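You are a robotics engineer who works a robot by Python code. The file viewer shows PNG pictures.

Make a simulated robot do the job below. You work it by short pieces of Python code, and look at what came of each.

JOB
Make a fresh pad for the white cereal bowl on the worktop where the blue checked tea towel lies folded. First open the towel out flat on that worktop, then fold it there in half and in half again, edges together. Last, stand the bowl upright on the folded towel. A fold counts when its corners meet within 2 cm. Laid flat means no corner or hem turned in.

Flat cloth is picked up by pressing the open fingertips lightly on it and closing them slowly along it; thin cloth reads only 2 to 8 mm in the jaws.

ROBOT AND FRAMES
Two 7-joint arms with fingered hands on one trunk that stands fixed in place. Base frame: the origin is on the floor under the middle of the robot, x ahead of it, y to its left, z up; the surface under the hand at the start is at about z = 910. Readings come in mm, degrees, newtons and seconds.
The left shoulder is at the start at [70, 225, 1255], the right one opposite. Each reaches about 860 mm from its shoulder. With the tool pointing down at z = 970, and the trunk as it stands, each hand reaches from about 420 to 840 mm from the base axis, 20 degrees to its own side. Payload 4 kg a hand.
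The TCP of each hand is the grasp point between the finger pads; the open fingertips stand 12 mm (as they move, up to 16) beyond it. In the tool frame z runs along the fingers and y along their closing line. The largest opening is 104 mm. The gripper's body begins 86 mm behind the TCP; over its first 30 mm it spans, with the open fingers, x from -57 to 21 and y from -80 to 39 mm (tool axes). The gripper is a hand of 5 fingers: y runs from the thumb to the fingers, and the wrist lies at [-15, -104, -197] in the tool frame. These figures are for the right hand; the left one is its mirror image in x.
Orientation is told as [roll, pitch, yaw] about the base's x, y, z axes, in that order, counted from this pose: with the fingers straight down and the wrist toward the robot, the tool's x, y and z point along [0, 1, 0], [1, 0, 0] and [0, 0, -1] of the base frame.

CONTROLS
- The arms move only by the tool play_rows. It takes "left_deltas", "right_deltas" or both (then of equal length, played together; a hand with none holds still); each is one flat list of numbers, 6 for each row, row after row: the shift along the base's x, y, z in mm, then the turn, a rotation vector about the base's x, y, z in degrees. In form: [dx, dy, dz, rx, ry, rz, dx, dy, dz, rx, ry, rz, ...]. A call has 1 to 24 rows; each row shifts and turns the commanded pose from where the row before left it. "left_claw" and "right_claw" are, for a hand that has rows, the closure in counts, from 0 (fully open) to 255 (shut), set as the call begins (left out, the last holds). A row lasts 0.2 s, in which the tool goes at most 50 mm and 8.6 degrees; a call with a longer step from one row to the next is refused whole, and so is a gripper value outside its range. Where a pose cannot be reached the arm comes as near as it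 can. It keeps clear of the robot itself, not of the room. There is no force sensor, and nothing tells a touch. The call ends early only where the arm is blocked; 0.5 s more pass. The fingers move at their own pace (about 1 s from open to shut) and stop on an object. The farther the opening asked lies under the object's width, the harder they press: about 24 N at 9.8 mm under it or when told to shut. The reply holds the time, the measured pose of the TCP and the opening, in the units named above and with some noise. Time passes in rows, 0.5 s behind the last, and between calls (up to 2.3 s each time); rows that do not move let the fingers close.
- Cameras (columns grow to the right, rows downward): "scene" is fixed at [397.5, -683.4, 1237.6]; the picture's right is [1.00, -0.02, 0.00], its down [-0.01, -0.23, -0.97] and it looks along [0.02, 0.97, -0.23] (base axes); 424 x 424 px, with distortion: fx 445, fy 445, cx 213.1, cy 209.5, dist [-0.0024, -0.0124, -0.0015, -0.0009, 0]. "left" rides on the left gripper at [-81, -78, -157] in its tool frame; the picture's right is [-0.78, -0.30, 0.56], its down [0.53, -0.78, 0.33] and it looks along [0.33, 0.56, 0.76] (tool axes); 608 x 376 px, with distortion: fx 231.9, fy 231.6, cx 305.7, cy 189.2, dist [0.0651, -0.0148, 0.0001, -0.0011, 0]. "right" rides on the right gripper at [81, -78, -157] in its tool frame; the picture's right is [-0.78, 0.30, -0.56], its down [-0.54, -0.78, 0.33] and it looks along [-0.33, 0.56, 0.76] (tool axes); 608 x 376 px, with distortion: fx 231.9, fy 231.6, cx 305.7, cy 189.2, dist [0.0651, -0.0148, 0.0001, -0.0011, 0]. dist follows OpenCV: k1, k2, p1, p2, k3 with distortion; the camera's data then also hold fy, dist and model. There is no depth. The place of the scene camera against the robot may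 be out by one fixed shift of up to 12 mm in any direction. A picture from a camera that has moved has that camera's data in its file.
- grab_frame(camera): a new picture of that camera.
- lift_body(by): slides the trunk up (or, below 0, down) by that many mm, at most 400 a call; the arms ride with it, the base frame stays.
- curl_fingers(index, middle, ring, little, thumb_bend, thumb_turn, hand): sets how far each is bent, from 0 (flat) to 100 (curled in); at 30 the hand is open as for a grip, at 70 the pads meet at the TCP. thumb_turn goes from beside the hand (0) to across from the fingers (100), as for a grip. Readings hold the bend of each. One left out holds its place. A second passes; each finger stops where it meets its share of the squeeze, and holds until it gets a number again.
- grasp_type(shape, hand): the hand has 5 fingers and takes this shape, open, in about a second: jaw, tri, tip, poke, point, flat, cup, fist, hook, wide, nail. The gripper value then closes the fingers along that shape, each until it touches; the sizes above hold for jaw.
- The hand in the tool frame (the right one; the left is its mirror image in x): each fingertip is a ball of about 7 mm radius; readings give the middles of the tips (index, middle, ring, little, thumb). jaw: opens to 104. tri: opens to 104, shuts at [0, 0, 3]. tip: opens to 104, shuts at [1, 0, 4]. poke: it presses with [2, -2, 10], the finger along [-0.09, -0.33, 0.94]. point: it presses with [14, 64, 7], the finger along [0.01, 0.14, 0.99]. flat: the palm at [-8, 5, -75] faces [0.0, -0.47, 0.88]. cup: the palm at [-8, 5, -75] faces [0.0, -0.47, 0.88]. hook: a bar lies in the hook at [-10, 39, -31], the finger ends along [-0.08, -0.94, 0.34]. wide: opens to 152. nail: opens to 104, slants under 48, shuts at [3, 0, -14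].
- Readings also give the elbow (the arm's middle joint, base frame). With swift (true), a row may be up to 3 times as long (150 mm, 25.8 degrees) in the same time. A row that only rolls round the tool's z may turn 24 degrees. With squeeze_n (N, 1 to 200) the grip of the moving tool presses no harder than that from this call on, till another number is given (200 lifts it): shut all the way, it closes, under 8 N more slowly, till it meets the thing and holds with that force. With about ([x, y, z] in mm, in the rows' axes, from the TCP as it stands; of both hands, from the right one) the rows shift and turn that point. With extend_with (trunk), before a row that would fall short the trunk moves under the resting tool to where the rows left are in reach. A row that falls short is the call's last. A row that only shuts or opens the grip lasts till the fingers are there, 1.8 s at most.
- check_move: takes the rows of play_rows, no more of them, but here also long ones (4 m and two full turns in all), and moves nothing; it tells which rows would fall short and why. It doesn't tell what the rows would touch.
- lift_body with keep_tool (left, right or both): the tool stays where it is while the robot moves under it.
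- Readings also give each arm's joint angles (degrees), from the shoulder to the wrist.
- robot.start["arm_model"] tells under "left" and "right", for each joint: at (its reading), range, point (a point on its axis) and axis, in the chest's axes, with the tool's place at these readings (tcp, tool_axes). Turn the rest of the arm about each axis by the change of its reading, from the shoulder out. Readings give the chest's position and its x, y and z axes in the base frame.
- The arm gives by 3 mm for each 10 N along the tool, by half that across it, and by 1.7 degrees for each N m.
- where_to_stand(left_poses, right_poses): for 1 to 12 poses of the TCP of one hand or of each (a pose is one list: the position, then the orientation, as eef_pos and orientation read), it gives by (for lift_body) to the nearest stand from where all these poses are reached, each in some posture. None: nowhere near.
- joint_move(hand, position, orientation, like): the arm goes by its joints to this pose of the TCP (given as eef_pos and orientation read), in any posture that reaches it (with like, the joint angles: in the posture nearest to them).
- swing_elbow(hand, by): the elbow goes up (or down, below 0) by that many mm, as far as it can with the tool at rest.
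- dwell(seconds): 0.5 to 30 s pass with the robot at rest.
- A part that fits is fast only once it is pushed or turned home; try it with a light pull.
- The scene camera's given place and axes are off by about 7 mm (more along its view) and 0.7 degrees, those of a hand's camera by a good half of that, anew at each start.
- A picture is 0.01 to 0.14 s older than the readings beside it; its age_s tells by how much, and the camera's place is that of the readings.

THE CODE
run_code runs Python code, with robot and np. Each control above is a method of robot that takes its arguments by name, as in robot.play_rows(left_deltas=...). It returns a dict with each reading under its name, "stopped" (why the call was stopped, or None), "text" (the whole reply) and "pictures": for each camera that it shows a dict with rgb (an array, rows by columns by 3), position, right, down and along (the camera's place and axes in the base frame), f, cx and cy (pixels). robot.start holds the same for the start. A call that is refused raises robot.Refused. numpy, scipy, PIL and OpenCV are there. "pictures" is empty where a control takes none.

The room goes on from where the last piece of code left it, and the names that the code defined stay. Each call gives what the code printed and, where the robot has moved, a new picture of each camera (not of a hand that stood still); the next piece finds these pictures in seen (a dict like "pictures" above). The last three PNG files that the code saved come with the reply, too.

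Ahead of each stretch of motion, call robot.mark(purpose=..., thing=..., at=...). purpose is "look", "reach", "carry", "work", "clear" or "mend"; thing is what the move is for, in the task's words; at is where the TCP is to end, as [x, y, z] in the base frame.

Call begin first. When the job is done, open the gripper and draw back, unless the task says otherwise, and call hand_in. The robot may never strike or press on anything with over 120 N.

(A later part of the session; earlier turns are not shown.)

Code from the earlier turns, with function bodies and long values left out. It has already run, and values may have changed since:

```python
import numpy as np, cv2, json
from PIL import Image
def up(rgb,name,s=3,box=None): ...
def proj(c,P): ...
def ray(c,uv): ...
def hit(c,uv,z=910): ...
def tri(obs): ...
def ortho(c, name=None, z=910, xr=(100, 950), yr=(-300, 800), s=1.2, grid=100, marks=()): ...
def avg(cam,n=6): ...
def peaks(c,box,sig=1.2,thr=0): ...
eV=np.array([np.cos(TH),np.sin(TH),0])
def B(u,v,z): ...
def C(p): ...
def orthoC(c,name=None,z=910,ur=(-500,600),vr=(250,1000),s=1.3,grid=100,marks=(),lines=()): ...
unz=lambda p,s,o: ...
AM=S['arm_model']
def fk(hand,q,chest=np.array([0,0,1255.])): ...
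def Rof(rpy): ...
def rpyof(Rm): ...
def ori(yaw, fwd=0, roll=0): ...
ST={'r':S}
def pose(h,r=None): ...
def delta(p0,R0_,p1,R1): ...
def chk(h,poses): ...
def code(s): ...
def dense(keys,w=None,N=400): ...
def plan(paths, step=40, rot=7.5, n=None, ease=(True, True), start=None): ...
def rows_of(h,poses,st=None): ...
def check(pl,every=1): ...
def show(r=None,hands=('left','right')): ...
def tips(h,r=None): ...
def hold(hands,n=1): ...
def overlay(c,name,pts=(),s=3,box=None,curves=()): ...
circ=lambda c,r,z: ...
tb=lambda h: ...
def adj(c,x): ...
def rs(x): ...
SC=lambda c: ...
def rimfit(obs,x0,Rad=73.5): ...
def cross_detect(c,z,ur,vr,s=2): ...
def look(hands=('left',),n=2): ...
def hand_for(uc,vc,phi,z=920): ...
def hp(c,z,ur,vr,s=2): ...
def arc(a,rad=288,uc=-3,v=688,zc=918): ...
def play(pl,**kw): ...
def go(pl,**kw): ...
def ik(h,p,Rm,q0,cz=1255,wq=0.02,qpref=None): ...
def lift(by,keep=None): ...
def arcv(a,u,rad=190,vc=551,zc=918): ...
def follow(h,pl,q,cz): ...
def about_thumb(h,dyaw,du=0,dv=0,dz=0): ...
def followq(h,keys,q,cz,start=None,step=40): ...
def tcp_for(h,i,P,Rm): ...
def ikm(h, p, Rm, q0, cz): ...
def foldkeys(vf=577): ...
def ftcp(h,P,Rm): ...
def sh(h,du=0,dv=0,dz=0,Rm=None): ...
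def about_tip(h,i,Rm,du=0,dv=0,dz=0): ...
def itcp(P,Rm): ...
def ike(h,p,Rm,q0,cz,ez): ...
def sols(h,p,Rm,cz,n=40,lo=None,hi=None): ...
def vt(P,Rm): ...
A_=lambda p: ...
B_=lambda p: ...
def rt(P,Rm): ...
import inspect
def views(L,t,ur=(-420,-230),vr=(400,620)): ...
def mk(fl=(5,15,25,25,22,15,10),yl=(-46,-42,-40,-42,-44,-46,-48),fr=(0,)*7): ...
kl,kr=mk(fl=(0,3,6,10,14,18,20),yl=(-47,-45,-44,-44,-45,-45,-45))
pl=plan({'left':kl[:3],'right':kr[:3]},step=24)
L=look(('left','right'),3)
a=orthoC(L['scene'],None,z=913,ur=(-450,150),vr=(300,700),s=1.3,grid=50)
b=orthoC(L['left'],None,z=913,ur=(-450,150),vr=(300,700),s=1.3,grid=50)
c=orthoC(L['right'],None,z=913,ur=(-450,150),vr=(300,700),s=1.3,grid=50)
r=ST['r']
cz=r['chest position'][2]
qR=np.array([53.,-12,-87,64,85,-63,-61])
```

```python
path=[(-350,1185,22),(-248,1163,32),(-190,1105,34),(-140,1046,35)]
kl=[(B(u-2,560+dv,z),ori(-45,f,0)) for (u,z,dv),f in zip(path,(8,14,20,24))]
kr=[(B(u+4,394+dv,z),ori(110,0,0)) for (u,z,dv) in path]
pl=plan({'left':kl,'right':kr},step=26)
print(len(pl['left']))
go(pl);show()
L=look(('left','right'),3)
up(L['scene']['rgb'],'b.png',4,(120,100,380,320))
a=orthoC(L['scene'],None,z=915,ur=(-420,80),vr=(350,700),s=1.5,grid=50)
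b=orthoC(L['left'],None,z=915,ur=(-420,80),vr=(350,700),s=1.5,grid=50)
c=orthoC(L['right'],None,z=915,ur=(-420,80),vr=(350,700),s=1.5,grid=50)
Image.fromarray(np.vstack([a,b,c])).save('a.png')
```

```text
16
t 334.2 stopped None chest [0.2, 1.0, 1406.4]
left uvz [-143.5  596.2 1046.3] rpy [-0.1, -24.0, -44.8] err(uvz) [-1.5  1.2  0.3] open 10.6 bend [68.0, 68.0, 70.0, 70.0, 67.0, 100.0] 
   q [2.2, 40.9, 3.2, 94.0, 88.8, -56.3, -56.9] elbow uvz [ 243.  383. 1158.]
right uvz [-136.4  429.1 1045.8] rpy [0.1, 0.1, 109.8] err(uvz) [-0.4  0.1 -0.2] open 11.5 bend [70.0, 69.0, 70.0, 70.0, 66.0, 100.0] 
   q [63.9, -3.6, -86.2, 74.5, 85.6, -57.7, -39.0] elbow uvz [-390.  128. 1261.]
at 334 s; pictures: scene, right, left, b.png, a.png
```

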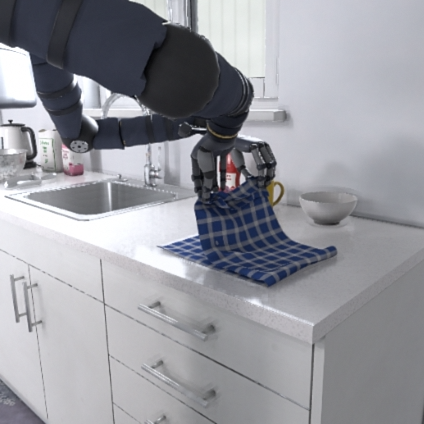

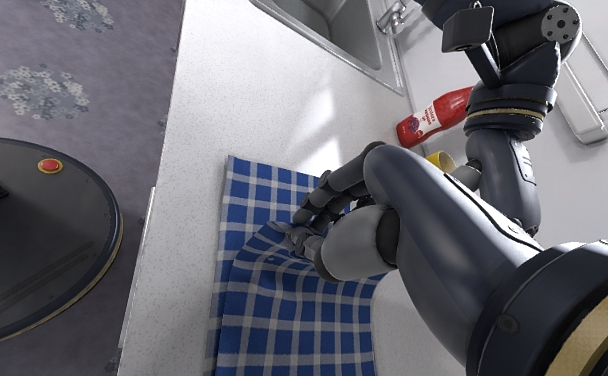

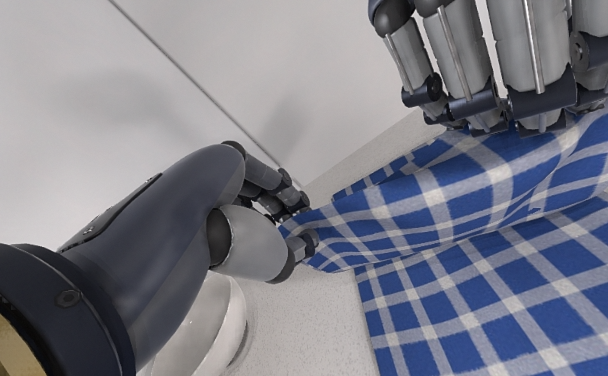

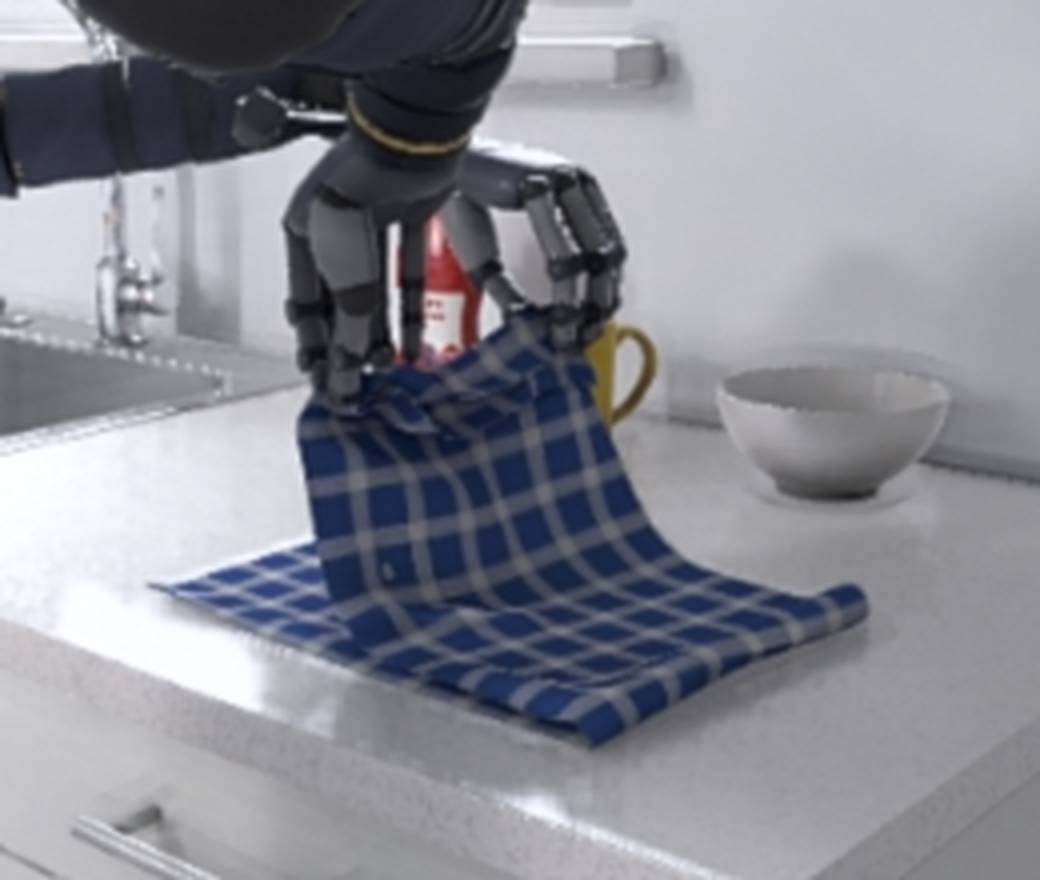

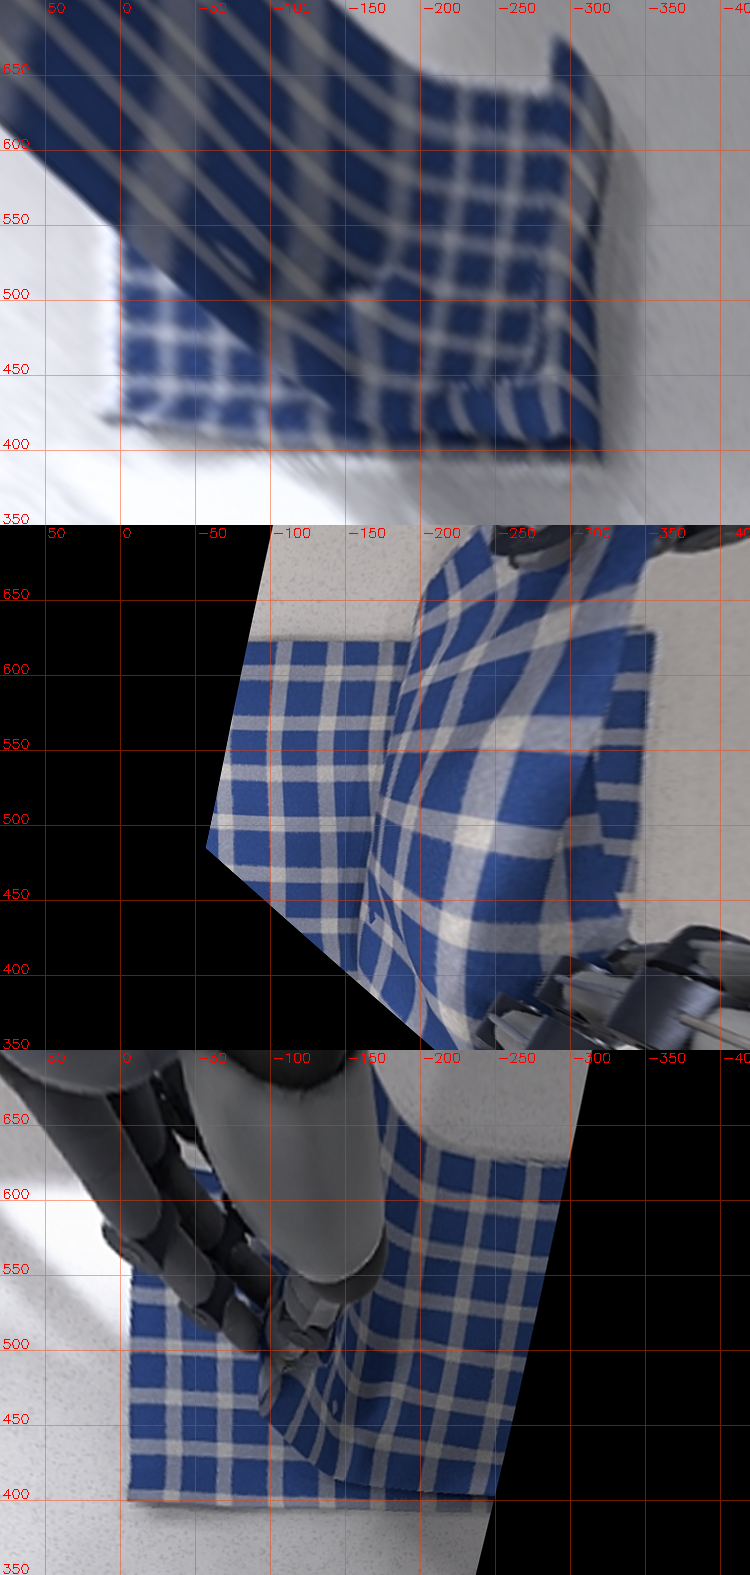

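```python
kl=[(B(-100,596,992),ori(-45,28,0)),(B(-74,597,950),ori(-45,30,0))]
kr=[(B(-94,428,990),ori(110,0,0)),(B(-66,427,948),ori(110,0,0))]
pl=plan({'left':kl,'right':kr},step=20)
go(pl);show()
L=look(('left','right'),3)
def v3(L,z=920,ur=(-360,60),vr=(360,680),s=1.8):
    b=orthoC(L['left'],None,z=z,ur=ur,vr=vr,s=s,grid=50)
    c=orthoC(L['right'],None,z=z,ur=ur,vr=vr,s=s,grid=50)
    Image.fromarray(np.hstack([b,c])).save('a.png')
    up(L['scene']['rgb'],'b.png',6,(145,180,345,300))
v3(L)
Image.fromarray(np.vstack([np.array(Image.fromarray(L[h]['rgb'].astype(np.uint8)).resize((1216,752),Image.LANCZOS)) for h in ('left','right')])).save('c.png')
```

```text
t 336.3 stopped None chest [0.3, 1.2, 1406.4]
left uvz [-73.8 596.8 949. ] rpy [-0.1, -29.6, -44.8] err(uvz) [ 0.2 -0.2 -1. ] open 10.6 bend [68.0, 68.0, 70.0, 70.0, 67.0, 100.0] 
   q [-5.0, 33.7, 12.3, 77.0, 102.6, -61.2, -87.4] elbow uvz [ 245.  338. 1134.]
right uvz [-67.5 427.9 948.4] rpy [0.1, 0.1, 109.8] err(uvz) [-1.5  0.9  0.4] open 11.3 bend [69.0, 69.0, 70.0, 70.0, 66.0, 100.0] 
   q [52.7, -13.0, -91.9, 61.5, 78.8, -49.2, -42.2] elbow uvz [-320.  137. 1214.]
at 336 s; pictures: scene, right, left, a.png, b.png, c.png
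```

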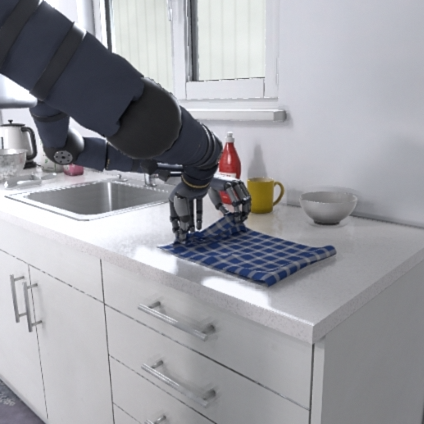

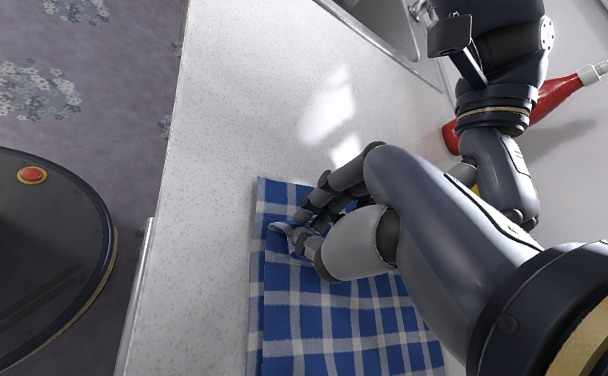

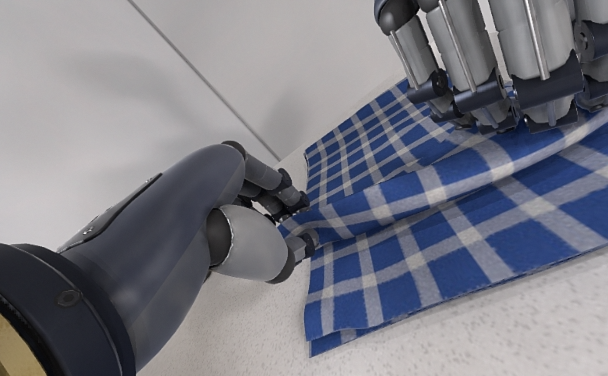

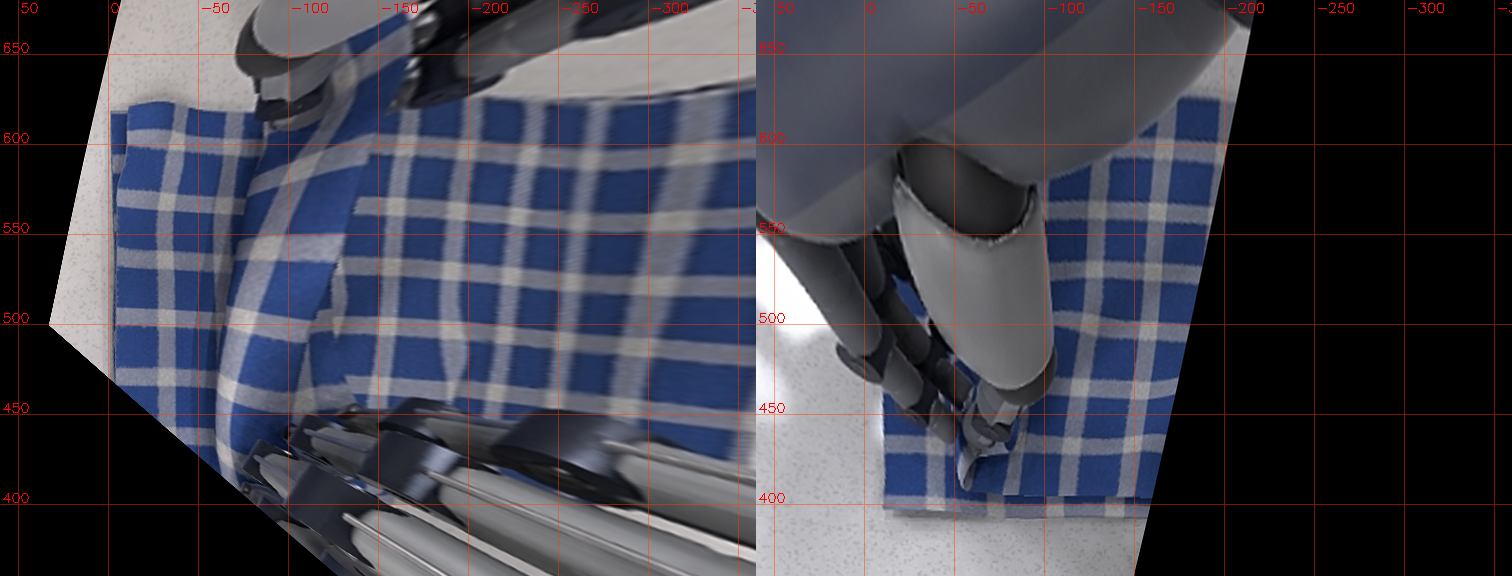

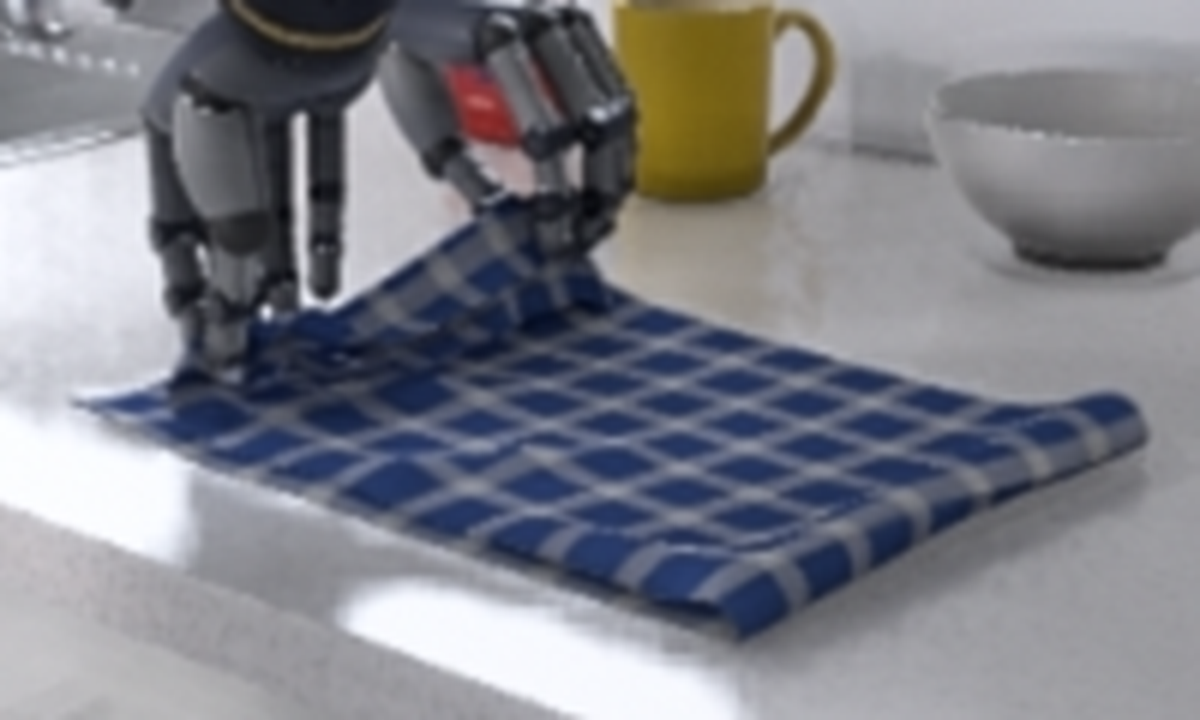

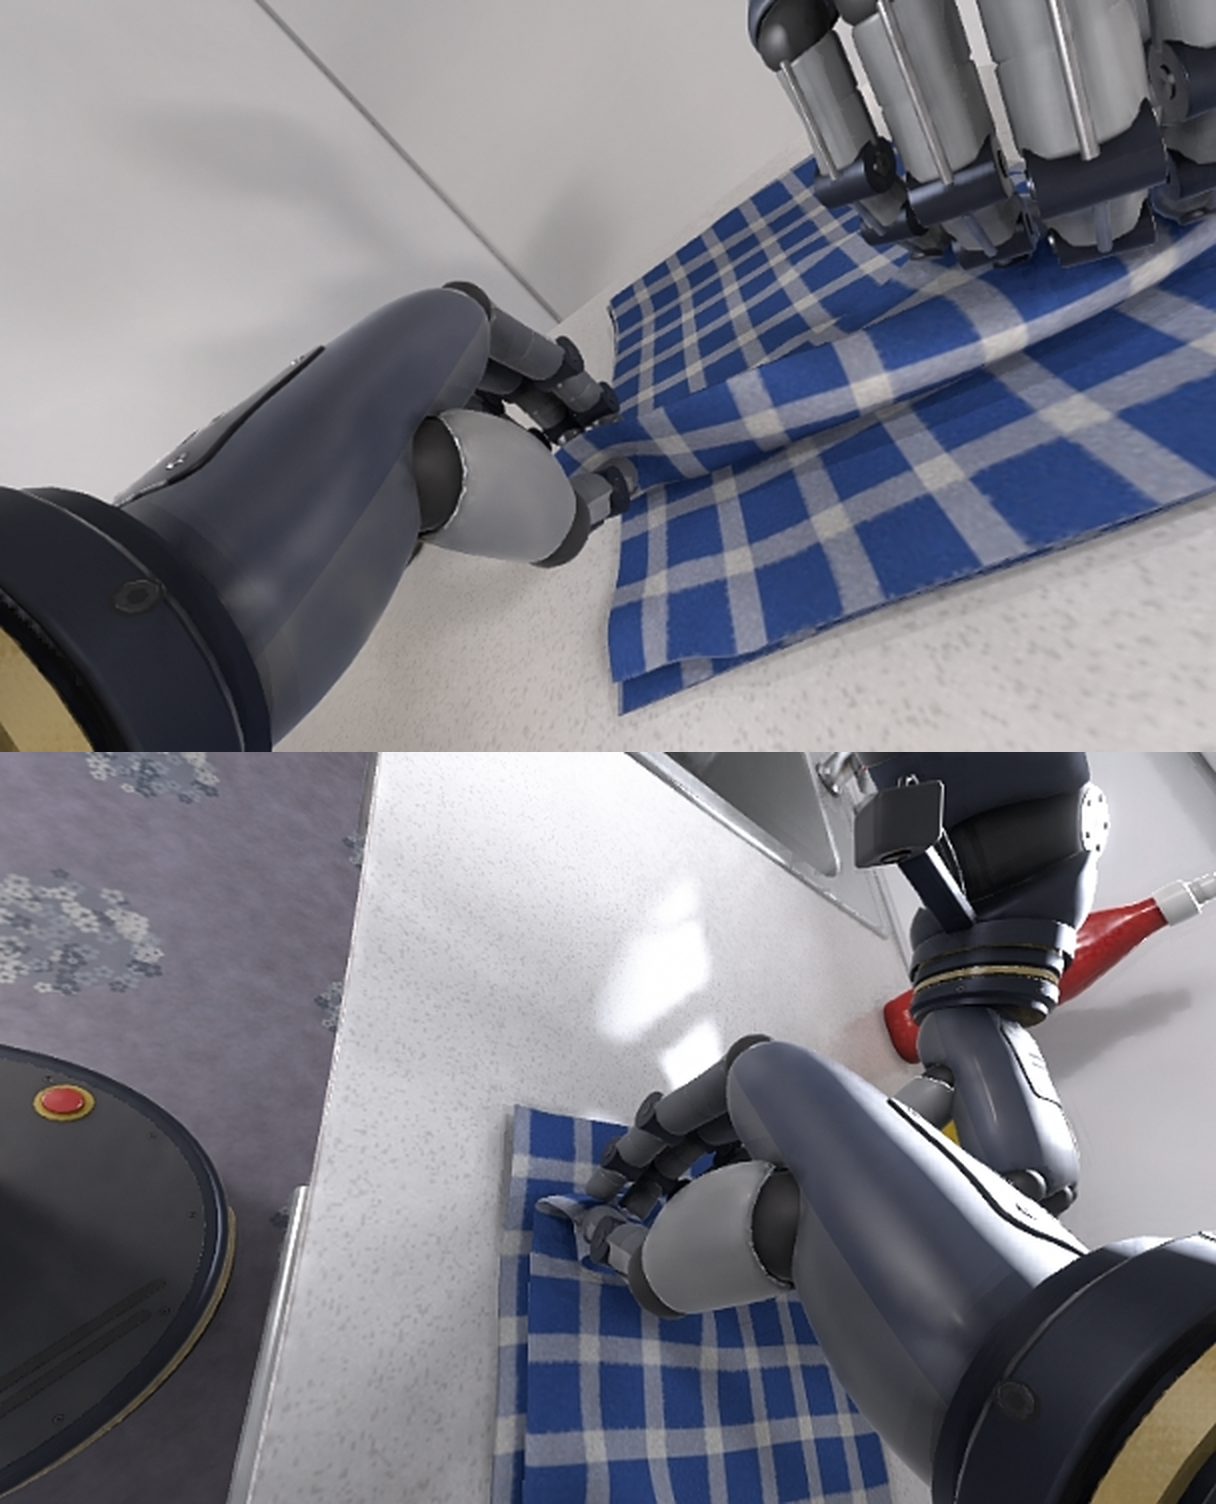

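```python
c=orthoC(L['right'],None,z=922,ur=(-200,20),vr=(380,650),s=3.5,grid=20)
s_=orthoC(L['scene'],None,z=922,ur=(-350,20),vr=(370,650),s=3.5,grid=50)
Image.fromarray(c).save('a.png');Image.fromarray(s_).save('b.png')
up(L['right']['rgb'],'c.png',5,(230,160,450,376))
print(C(L['right']['position']),C(L['left']['position']))
```

```text
[-102.04  320.25 1104.6 ] [  71.21  515.55 1047.6 ]
at 336 s; pictures: a.png, b.png, c.png
```

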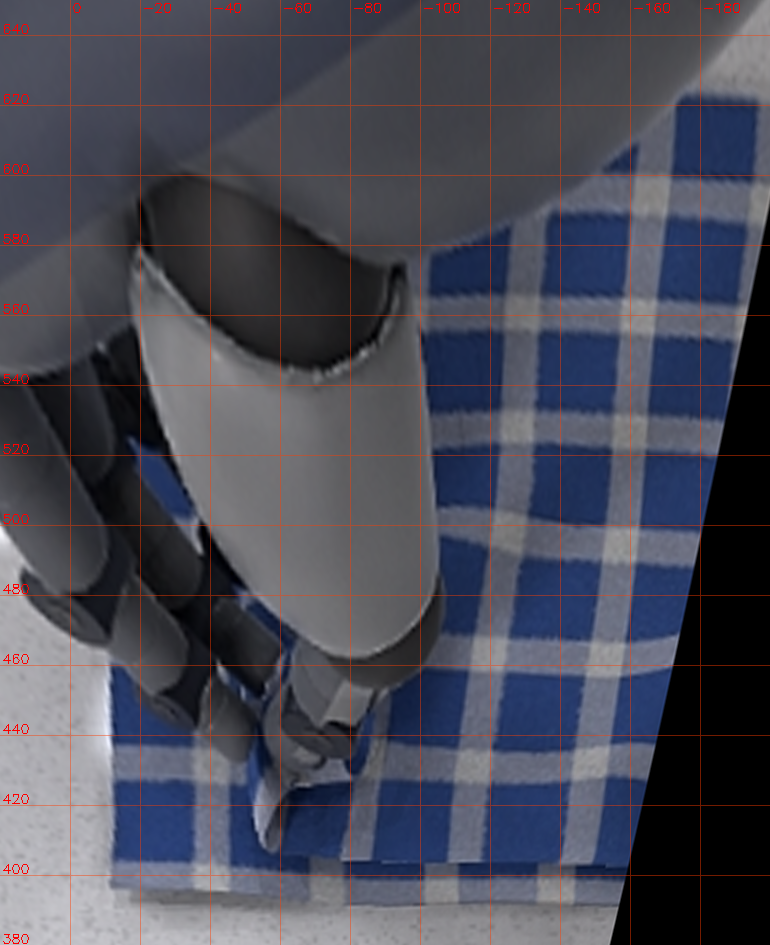

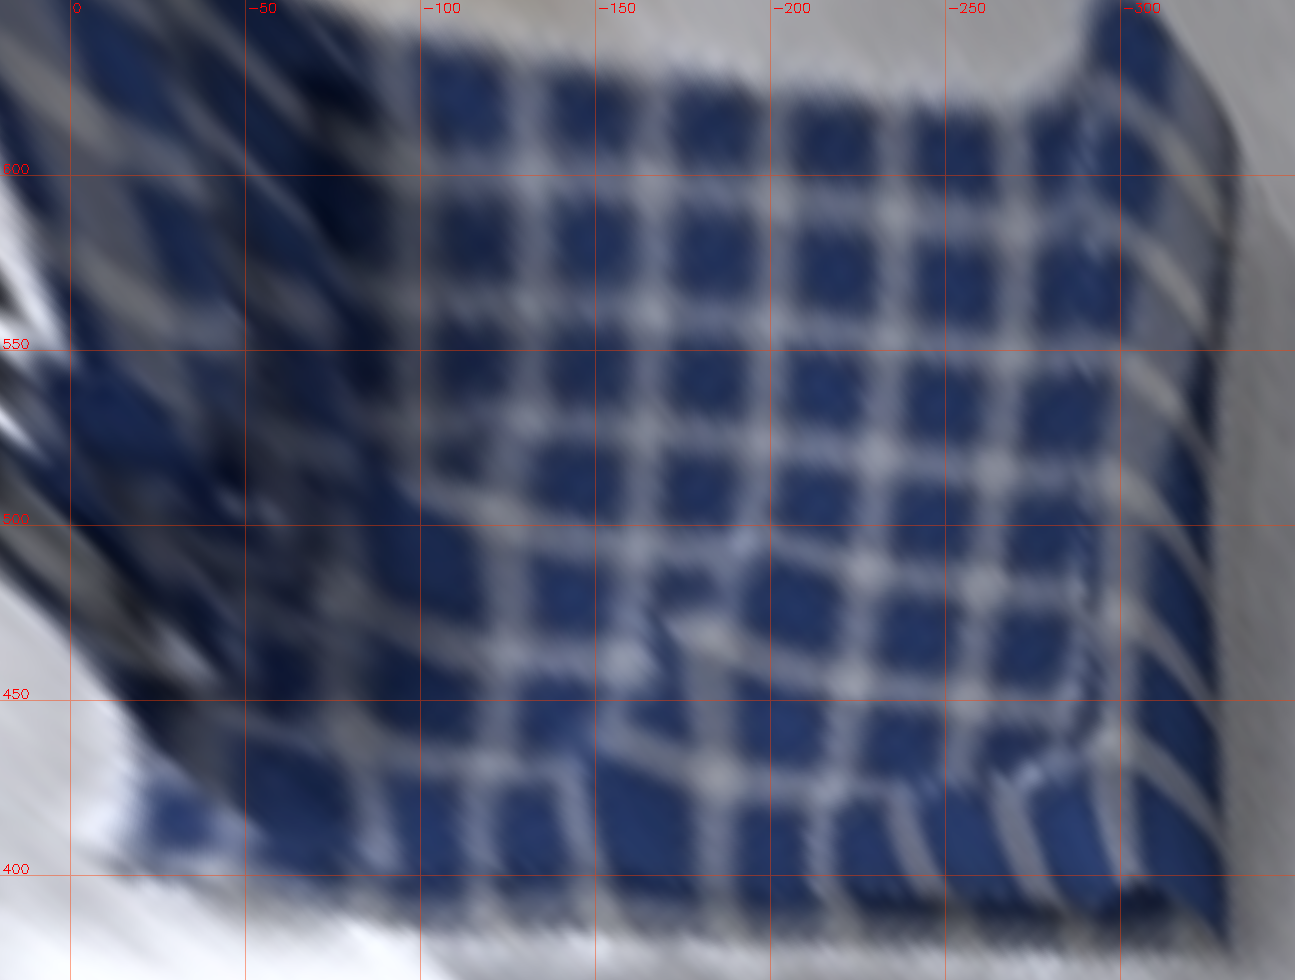

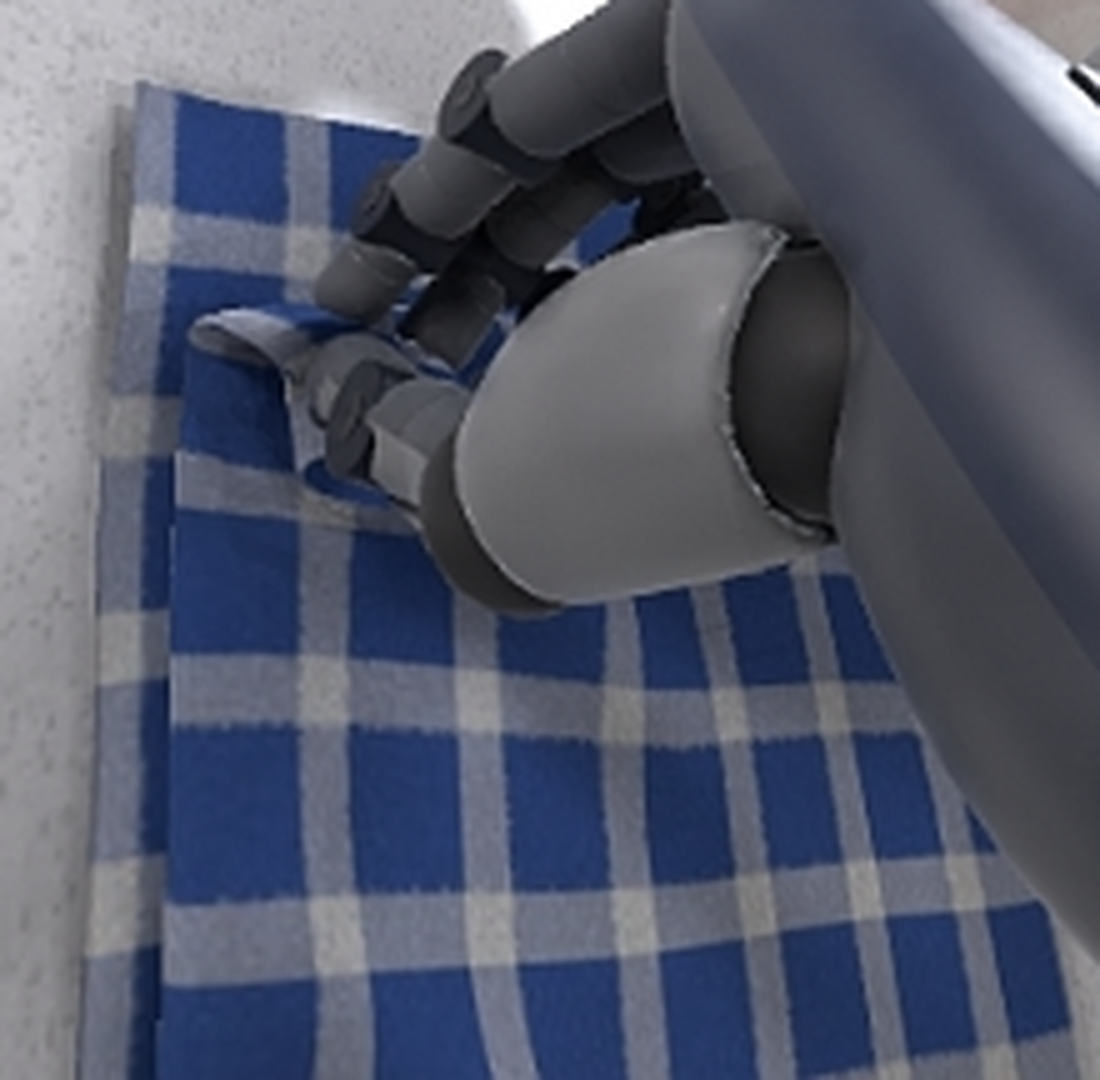

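```python
pl=plan({'left':[(B(-71,597,941),ori(-45,30,0))],'right':[(B(-70,420,944),ori(110,0,0))]},step=8)
play(pl)
pl=plan({'left':[(B(-72,597,947),ori(-45,18,0))]},n=4)
play(pl,left_claw=110)
show()
print(tips('left').round(1))
L=look(('left','right'),3)
v3(L)
up(L['left']['rgb'],'c.png',3,(200,60,608,376))
```

```text
t 338.7 stopped None chest [1.0, -0.3, 1408.2]
left uvz [-70.3 598.5 946.9] rpy [0.0, -17.8, -44.9] err(uvz) [ 1.7  1.5 -0.1] open 58.2 bend [47.0, 47.0, 47.0, 47.0, 48.0, 100.0] 
   q [-4.6, 39.9, 5.1, 83.1, 92.2, -56.5, -72.7] elbow uvz [ 261.  356. 1154.]
right uvz [-70.1 420.  943.7] rpy [0.1, 0.1, 109.8] err(uvz) [-0.1 -0.  -0.3] open 11.1 bend [69.0, 69.0, 70.0, 70.0, 66.0, 100.0] 
   q [52.2, -11.7, -92.2, 62.8, 78.3, -48.8, -42.1] elbow uvz [-324.  131. 1213.]
[[-106.5  592.4  954.4]
 [-106.8  608.9  954.2]
 [-104.8  626.1  958.3]
 [-103.6  641.5  970.7]
 [ -35.1  598.3  933.5]]
at 339 s; pictures: scene, right, left, a.png, b.png, c.png
```

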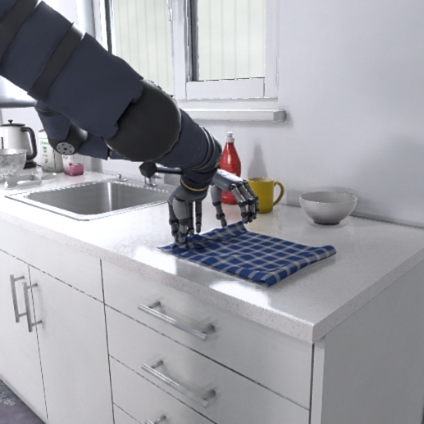

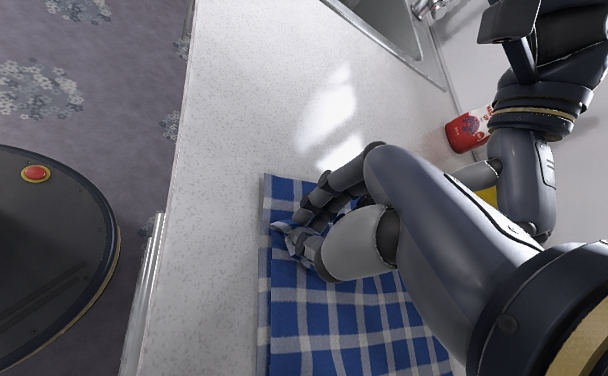

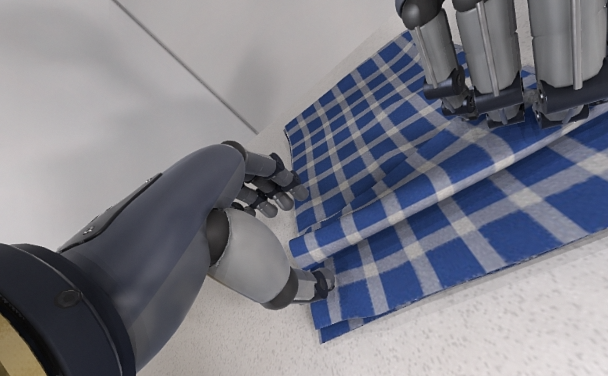

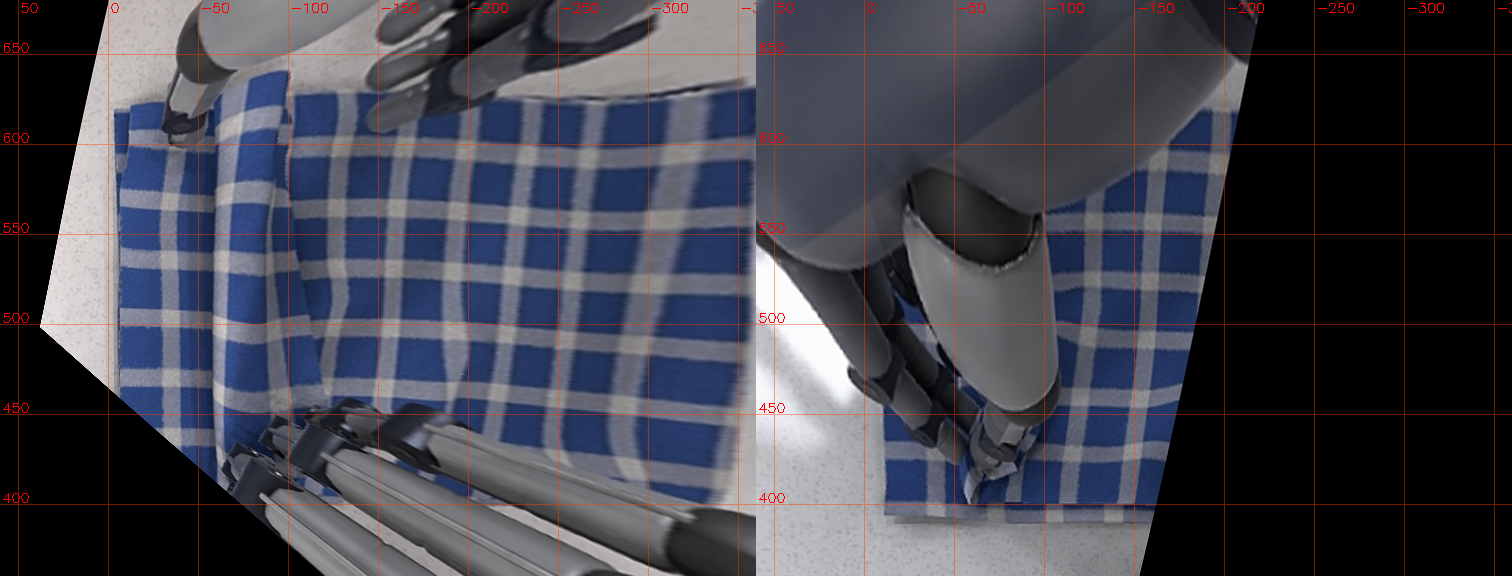

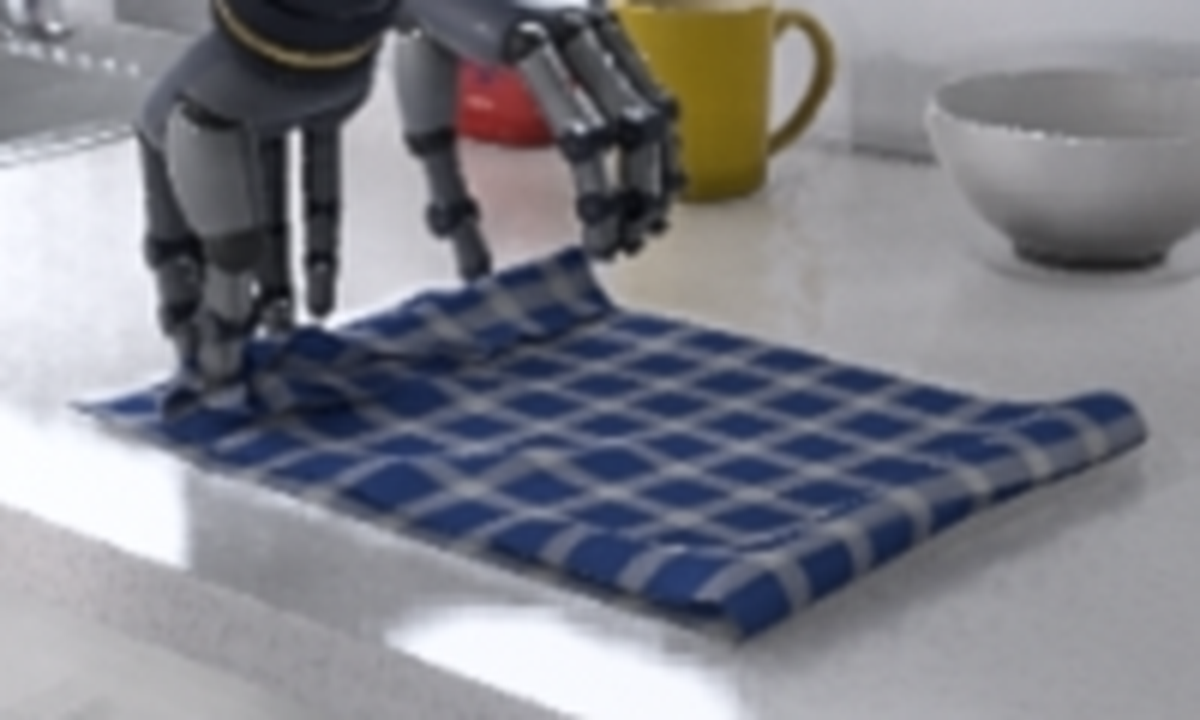

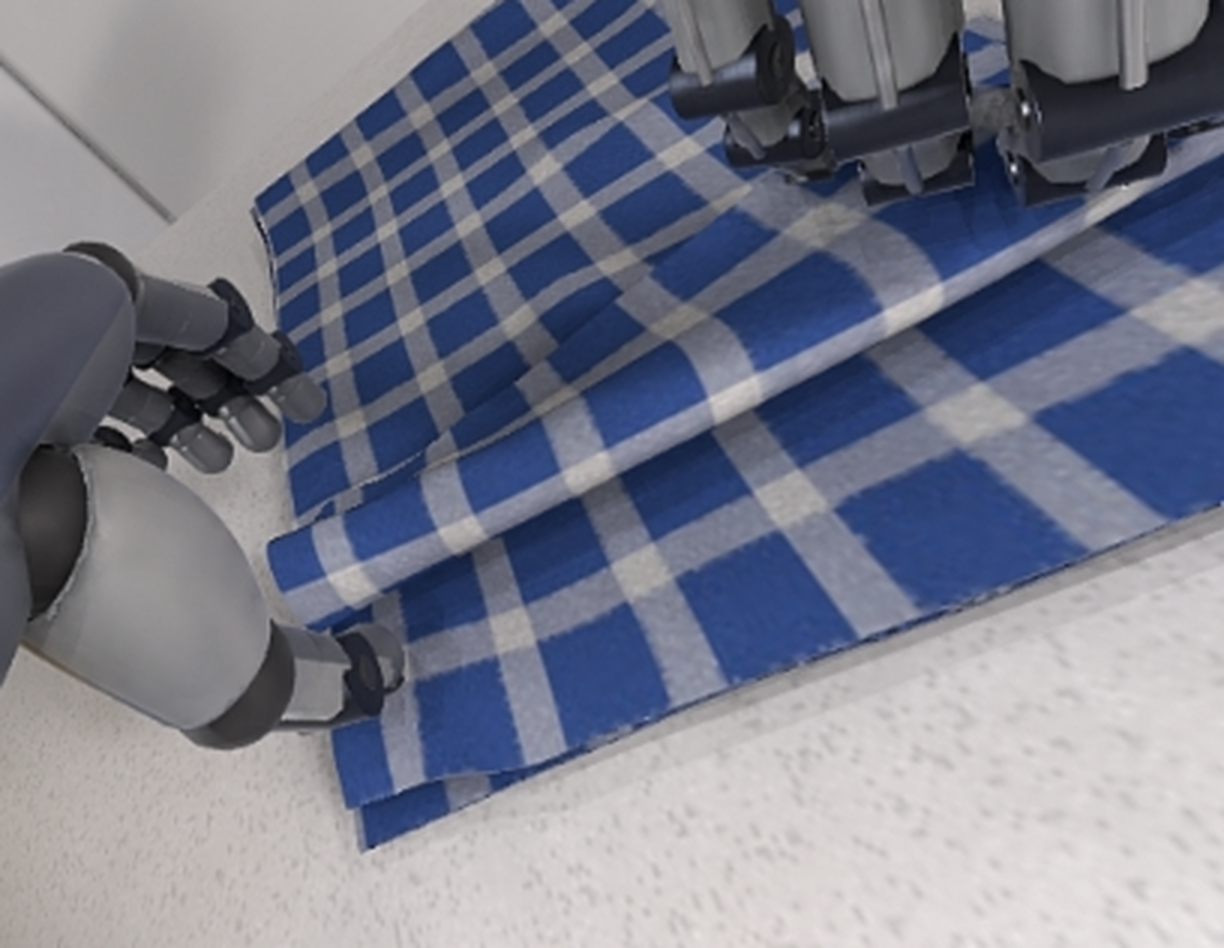

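```python
S8=SC(avg('scene',12))
im=S8['rgb'].astype(float)
g=np.clip((im/255)**0.6*255*1.1,0,255)
up(g,'a.png',14,(165,205,260,260))
Lf=avg('left',6)
g=np.clip((Lf['rgb'].astype(float)/255)**0.8*255*1.05,0,255)
up(g,'b.png',6,(280,100,510,290))
print(tips('right').round(1))
```

```text
[[-58.4 419.1 941.2]
 [-64.8 432.6 940.5]
 [-75.4 447.  943.4]
 [-78.9 461.9 955.3]
 [-74.4 416.  943.8]]
at 339 s; pictures: a.png, b.png
```

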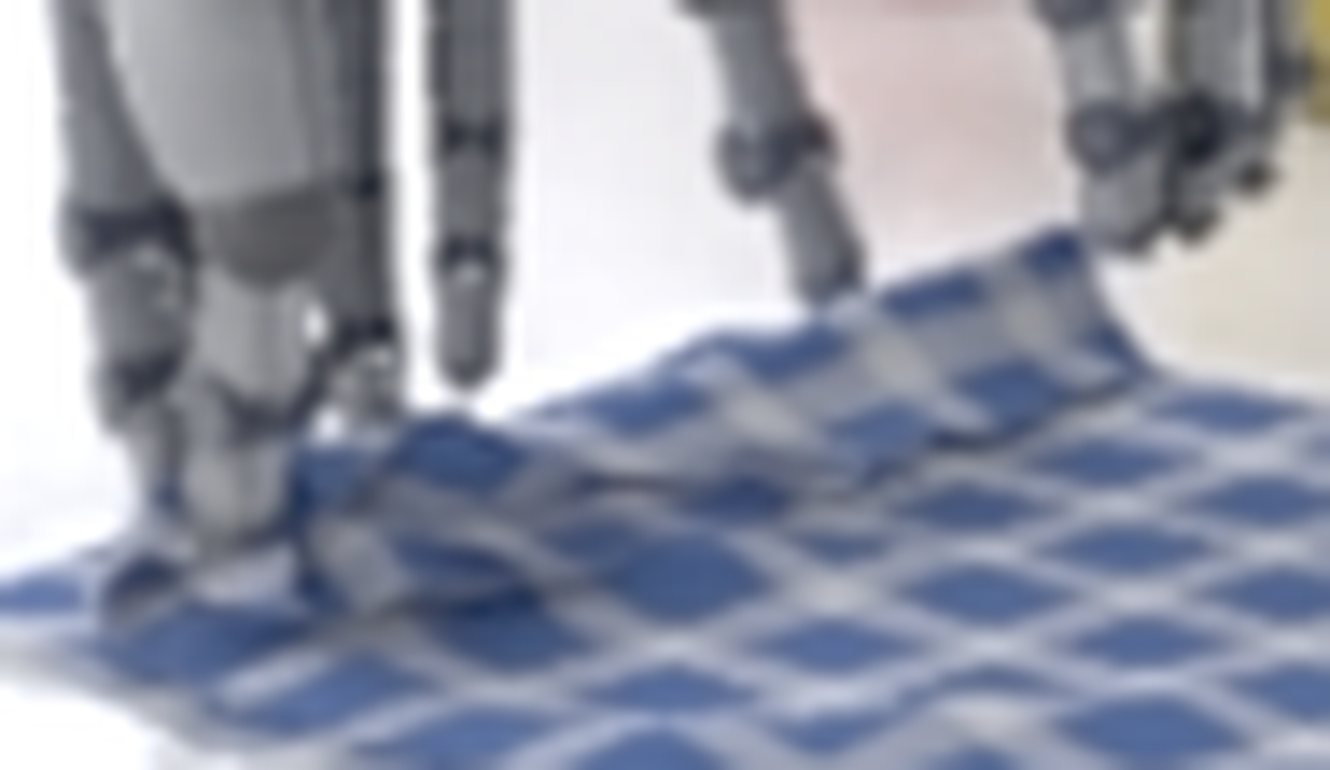

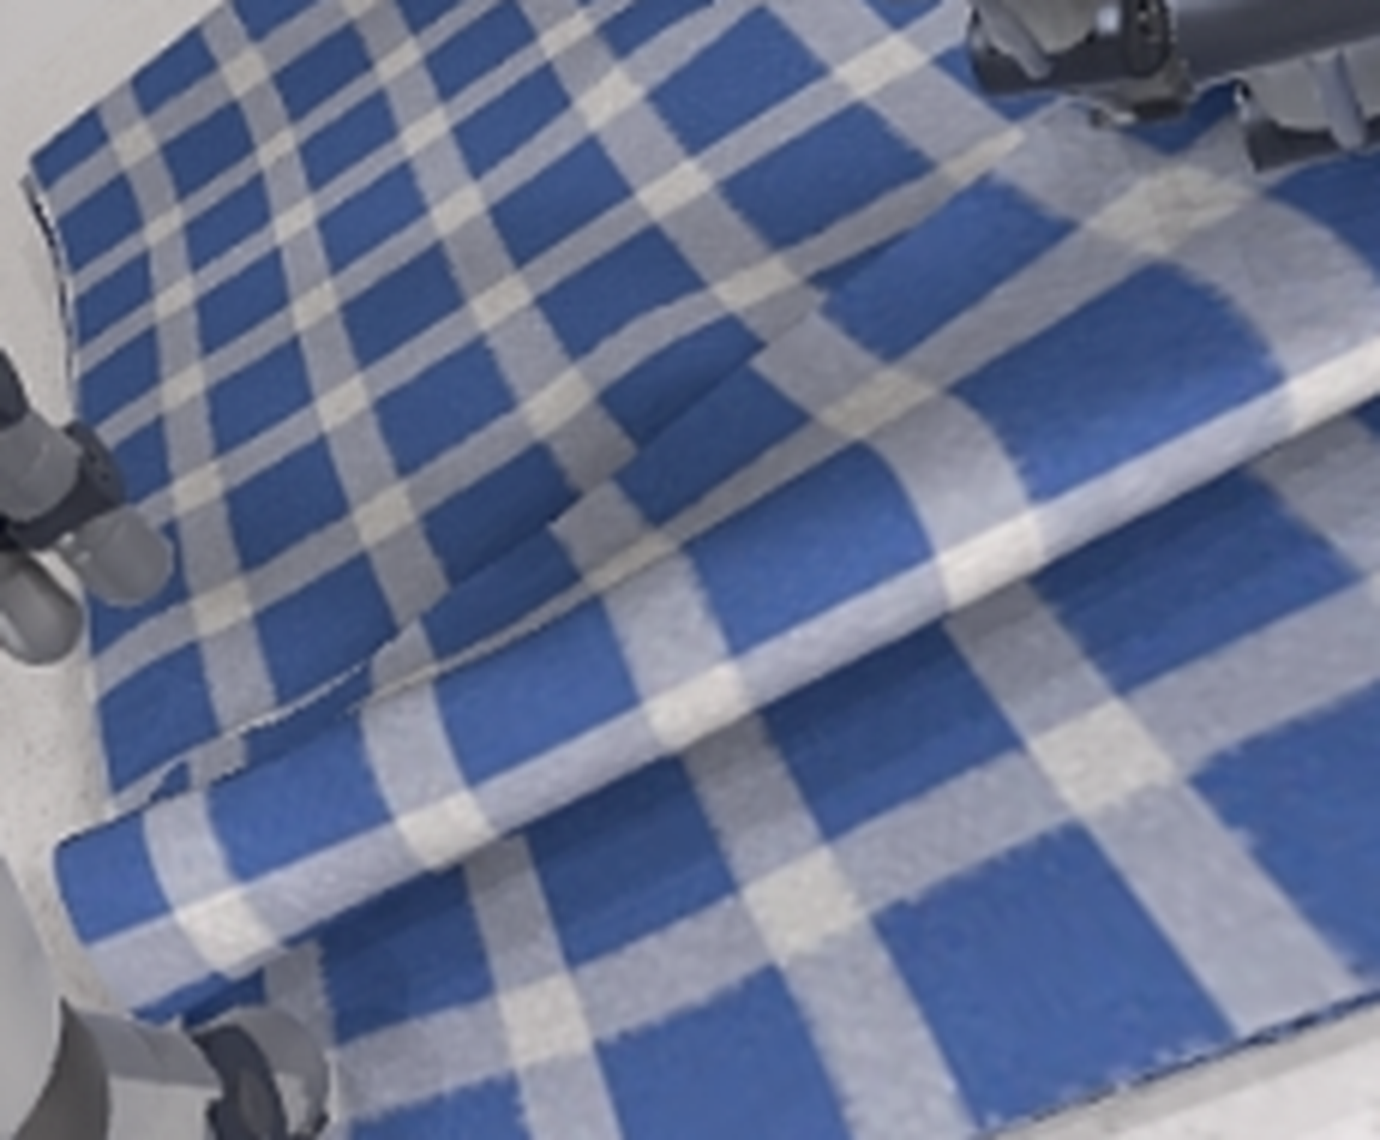

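```python
def hitv(c,uv,v):
    o=np.array(c['position'],float);d=ray(c,uv);d=d[1] if isinstance(d,tuple) else d
    t=(v-o@eV)/(d@eV);return C(o+t*d)
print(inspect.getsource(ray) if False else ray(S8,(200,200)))
for nm,p in (('top',(1075,232)),('mid',(1100,305)),('foot',(1155,375))):
    print(nm,hitv(S8,(165+p[0]/14-.5,205+p[1]/14-.5),624).round(1))
for nm,p in (('back',(57,850)),('top',(90,945)),('front',(135,1020)),('foot',(112,812))):
    print(nm,hitv(Lf,(280+p[0]/6-.5,100+p[1]/6-.5),622).round(1))
# stripe crossings on the hem (stripe 1) and on the flap
for nm,a_,b_ in (('hem x1',(1030,295),None),('hem x2',(900,365),(400,680)),('hem x3',(770,410),(625,565))):
    if b_: print(nm,tri([(S8,(165+a_[0]/14-.5,205+a_[1]/14-.5)),(Lf,(280+b_[0]/6-.5,100+b_[1]/6-.5))]))
for nm,a_,b_ in (('flap s4 x1',(1135,430),(222,612)),('flap s4 x2',(1000,475),(385,515))):
    o=tri([(S8,(165+a_[0]/14-.5,205+a_[1]/14-.5)),(Lf,(280+b_[0]/6-.5,100+b_[1]/6-.5))]);print(nm,o)
```

```text
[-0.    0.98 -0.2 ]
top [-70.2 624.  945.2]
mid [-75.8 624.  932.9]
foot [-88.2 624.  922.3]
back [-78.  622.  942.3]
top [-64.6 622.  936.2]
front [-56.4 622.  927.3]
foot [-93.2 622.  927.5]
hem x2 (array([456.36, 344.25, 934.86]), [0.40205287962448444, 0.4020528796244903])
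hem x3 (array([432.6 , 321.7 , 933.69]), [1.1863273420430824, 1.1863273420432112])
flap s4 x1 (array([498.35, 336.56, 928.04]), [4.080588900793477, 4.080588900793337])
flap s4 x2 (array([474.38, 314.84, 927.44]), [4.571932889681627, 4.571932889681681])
at 339 s; pictures: none, as the robot has not moved
```

```python
def TP(h,i,u,v,z,Rm):
    t=np.array(ST['r'][h+'_fingertips'])[i];return (B(u,v,z)-Rm@t,Rm)
Rn=ori(-45,2,0)
robot.mark(purpose='work',thing='turned-back end hem of the tea towel',at=[float(x) for x in TP('left',0,-40,576,941,Rn)[0]])
ks=[TP('left',0,u,v,z,R_) for u,v,z,R_ in [(-106,581,943,ori(-45,7,0)),(-98,576,937,Rn),(-88,576,937,Rn),(-76,576,943,Rn),(-62,576,946,Rn),(-48,576,944,Rn),(-40,576,941,Rn)]]
pl=plan({'left':ks},step=9)
print(len(pl['left']))
go(pl);show(hands=('left',));print(tips('left').round(1))
def zoom():
    global S8,Lf,L
    S8=SC(avg('scene',8));Lf=avg('left',3)
    up(np.clip((S8['rgb'].astype(float)/255)**0.7*255*1.05,0,255),'b.png',12,(150,200,260,265))
    up(Lf['rgb'],'c.png',3,(200,60,608,376))
    orthoC(Lf,'a.png',z=920,ur=(-200,60),vr=(380,660),s=3,grid=50,marks=[tuple(x[:2]) for x in tips('left')])
zoom()
```

```text
12
t 341.4 stopped None chest [1.0, -0.3, 1408.2]
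left uvz [ -3.5 583.5 943.5] rpy [0.1, -2.1, -44.8] err(uvz) [-0.4  1.3 -0.1] open 58.3 bend [47.0, 47.0, 47.0, 47.0, 48.0, 100.0] 
   q [-12.9, 49.3, 4.3, 91.8, 82.5, -56.9, -58.6] elbow uvz [ 308.  367. 1194.]
[[-40.5 577.4 940.9]
 [-40.6 593.9 940.7]
 [-39.8 611.1 945.2]
 [-42.  626.5 957.4]
 [ 34.  583.3 940.1]]
at 341 s; pictures: scene, left, b.png, c.png, a.png
```

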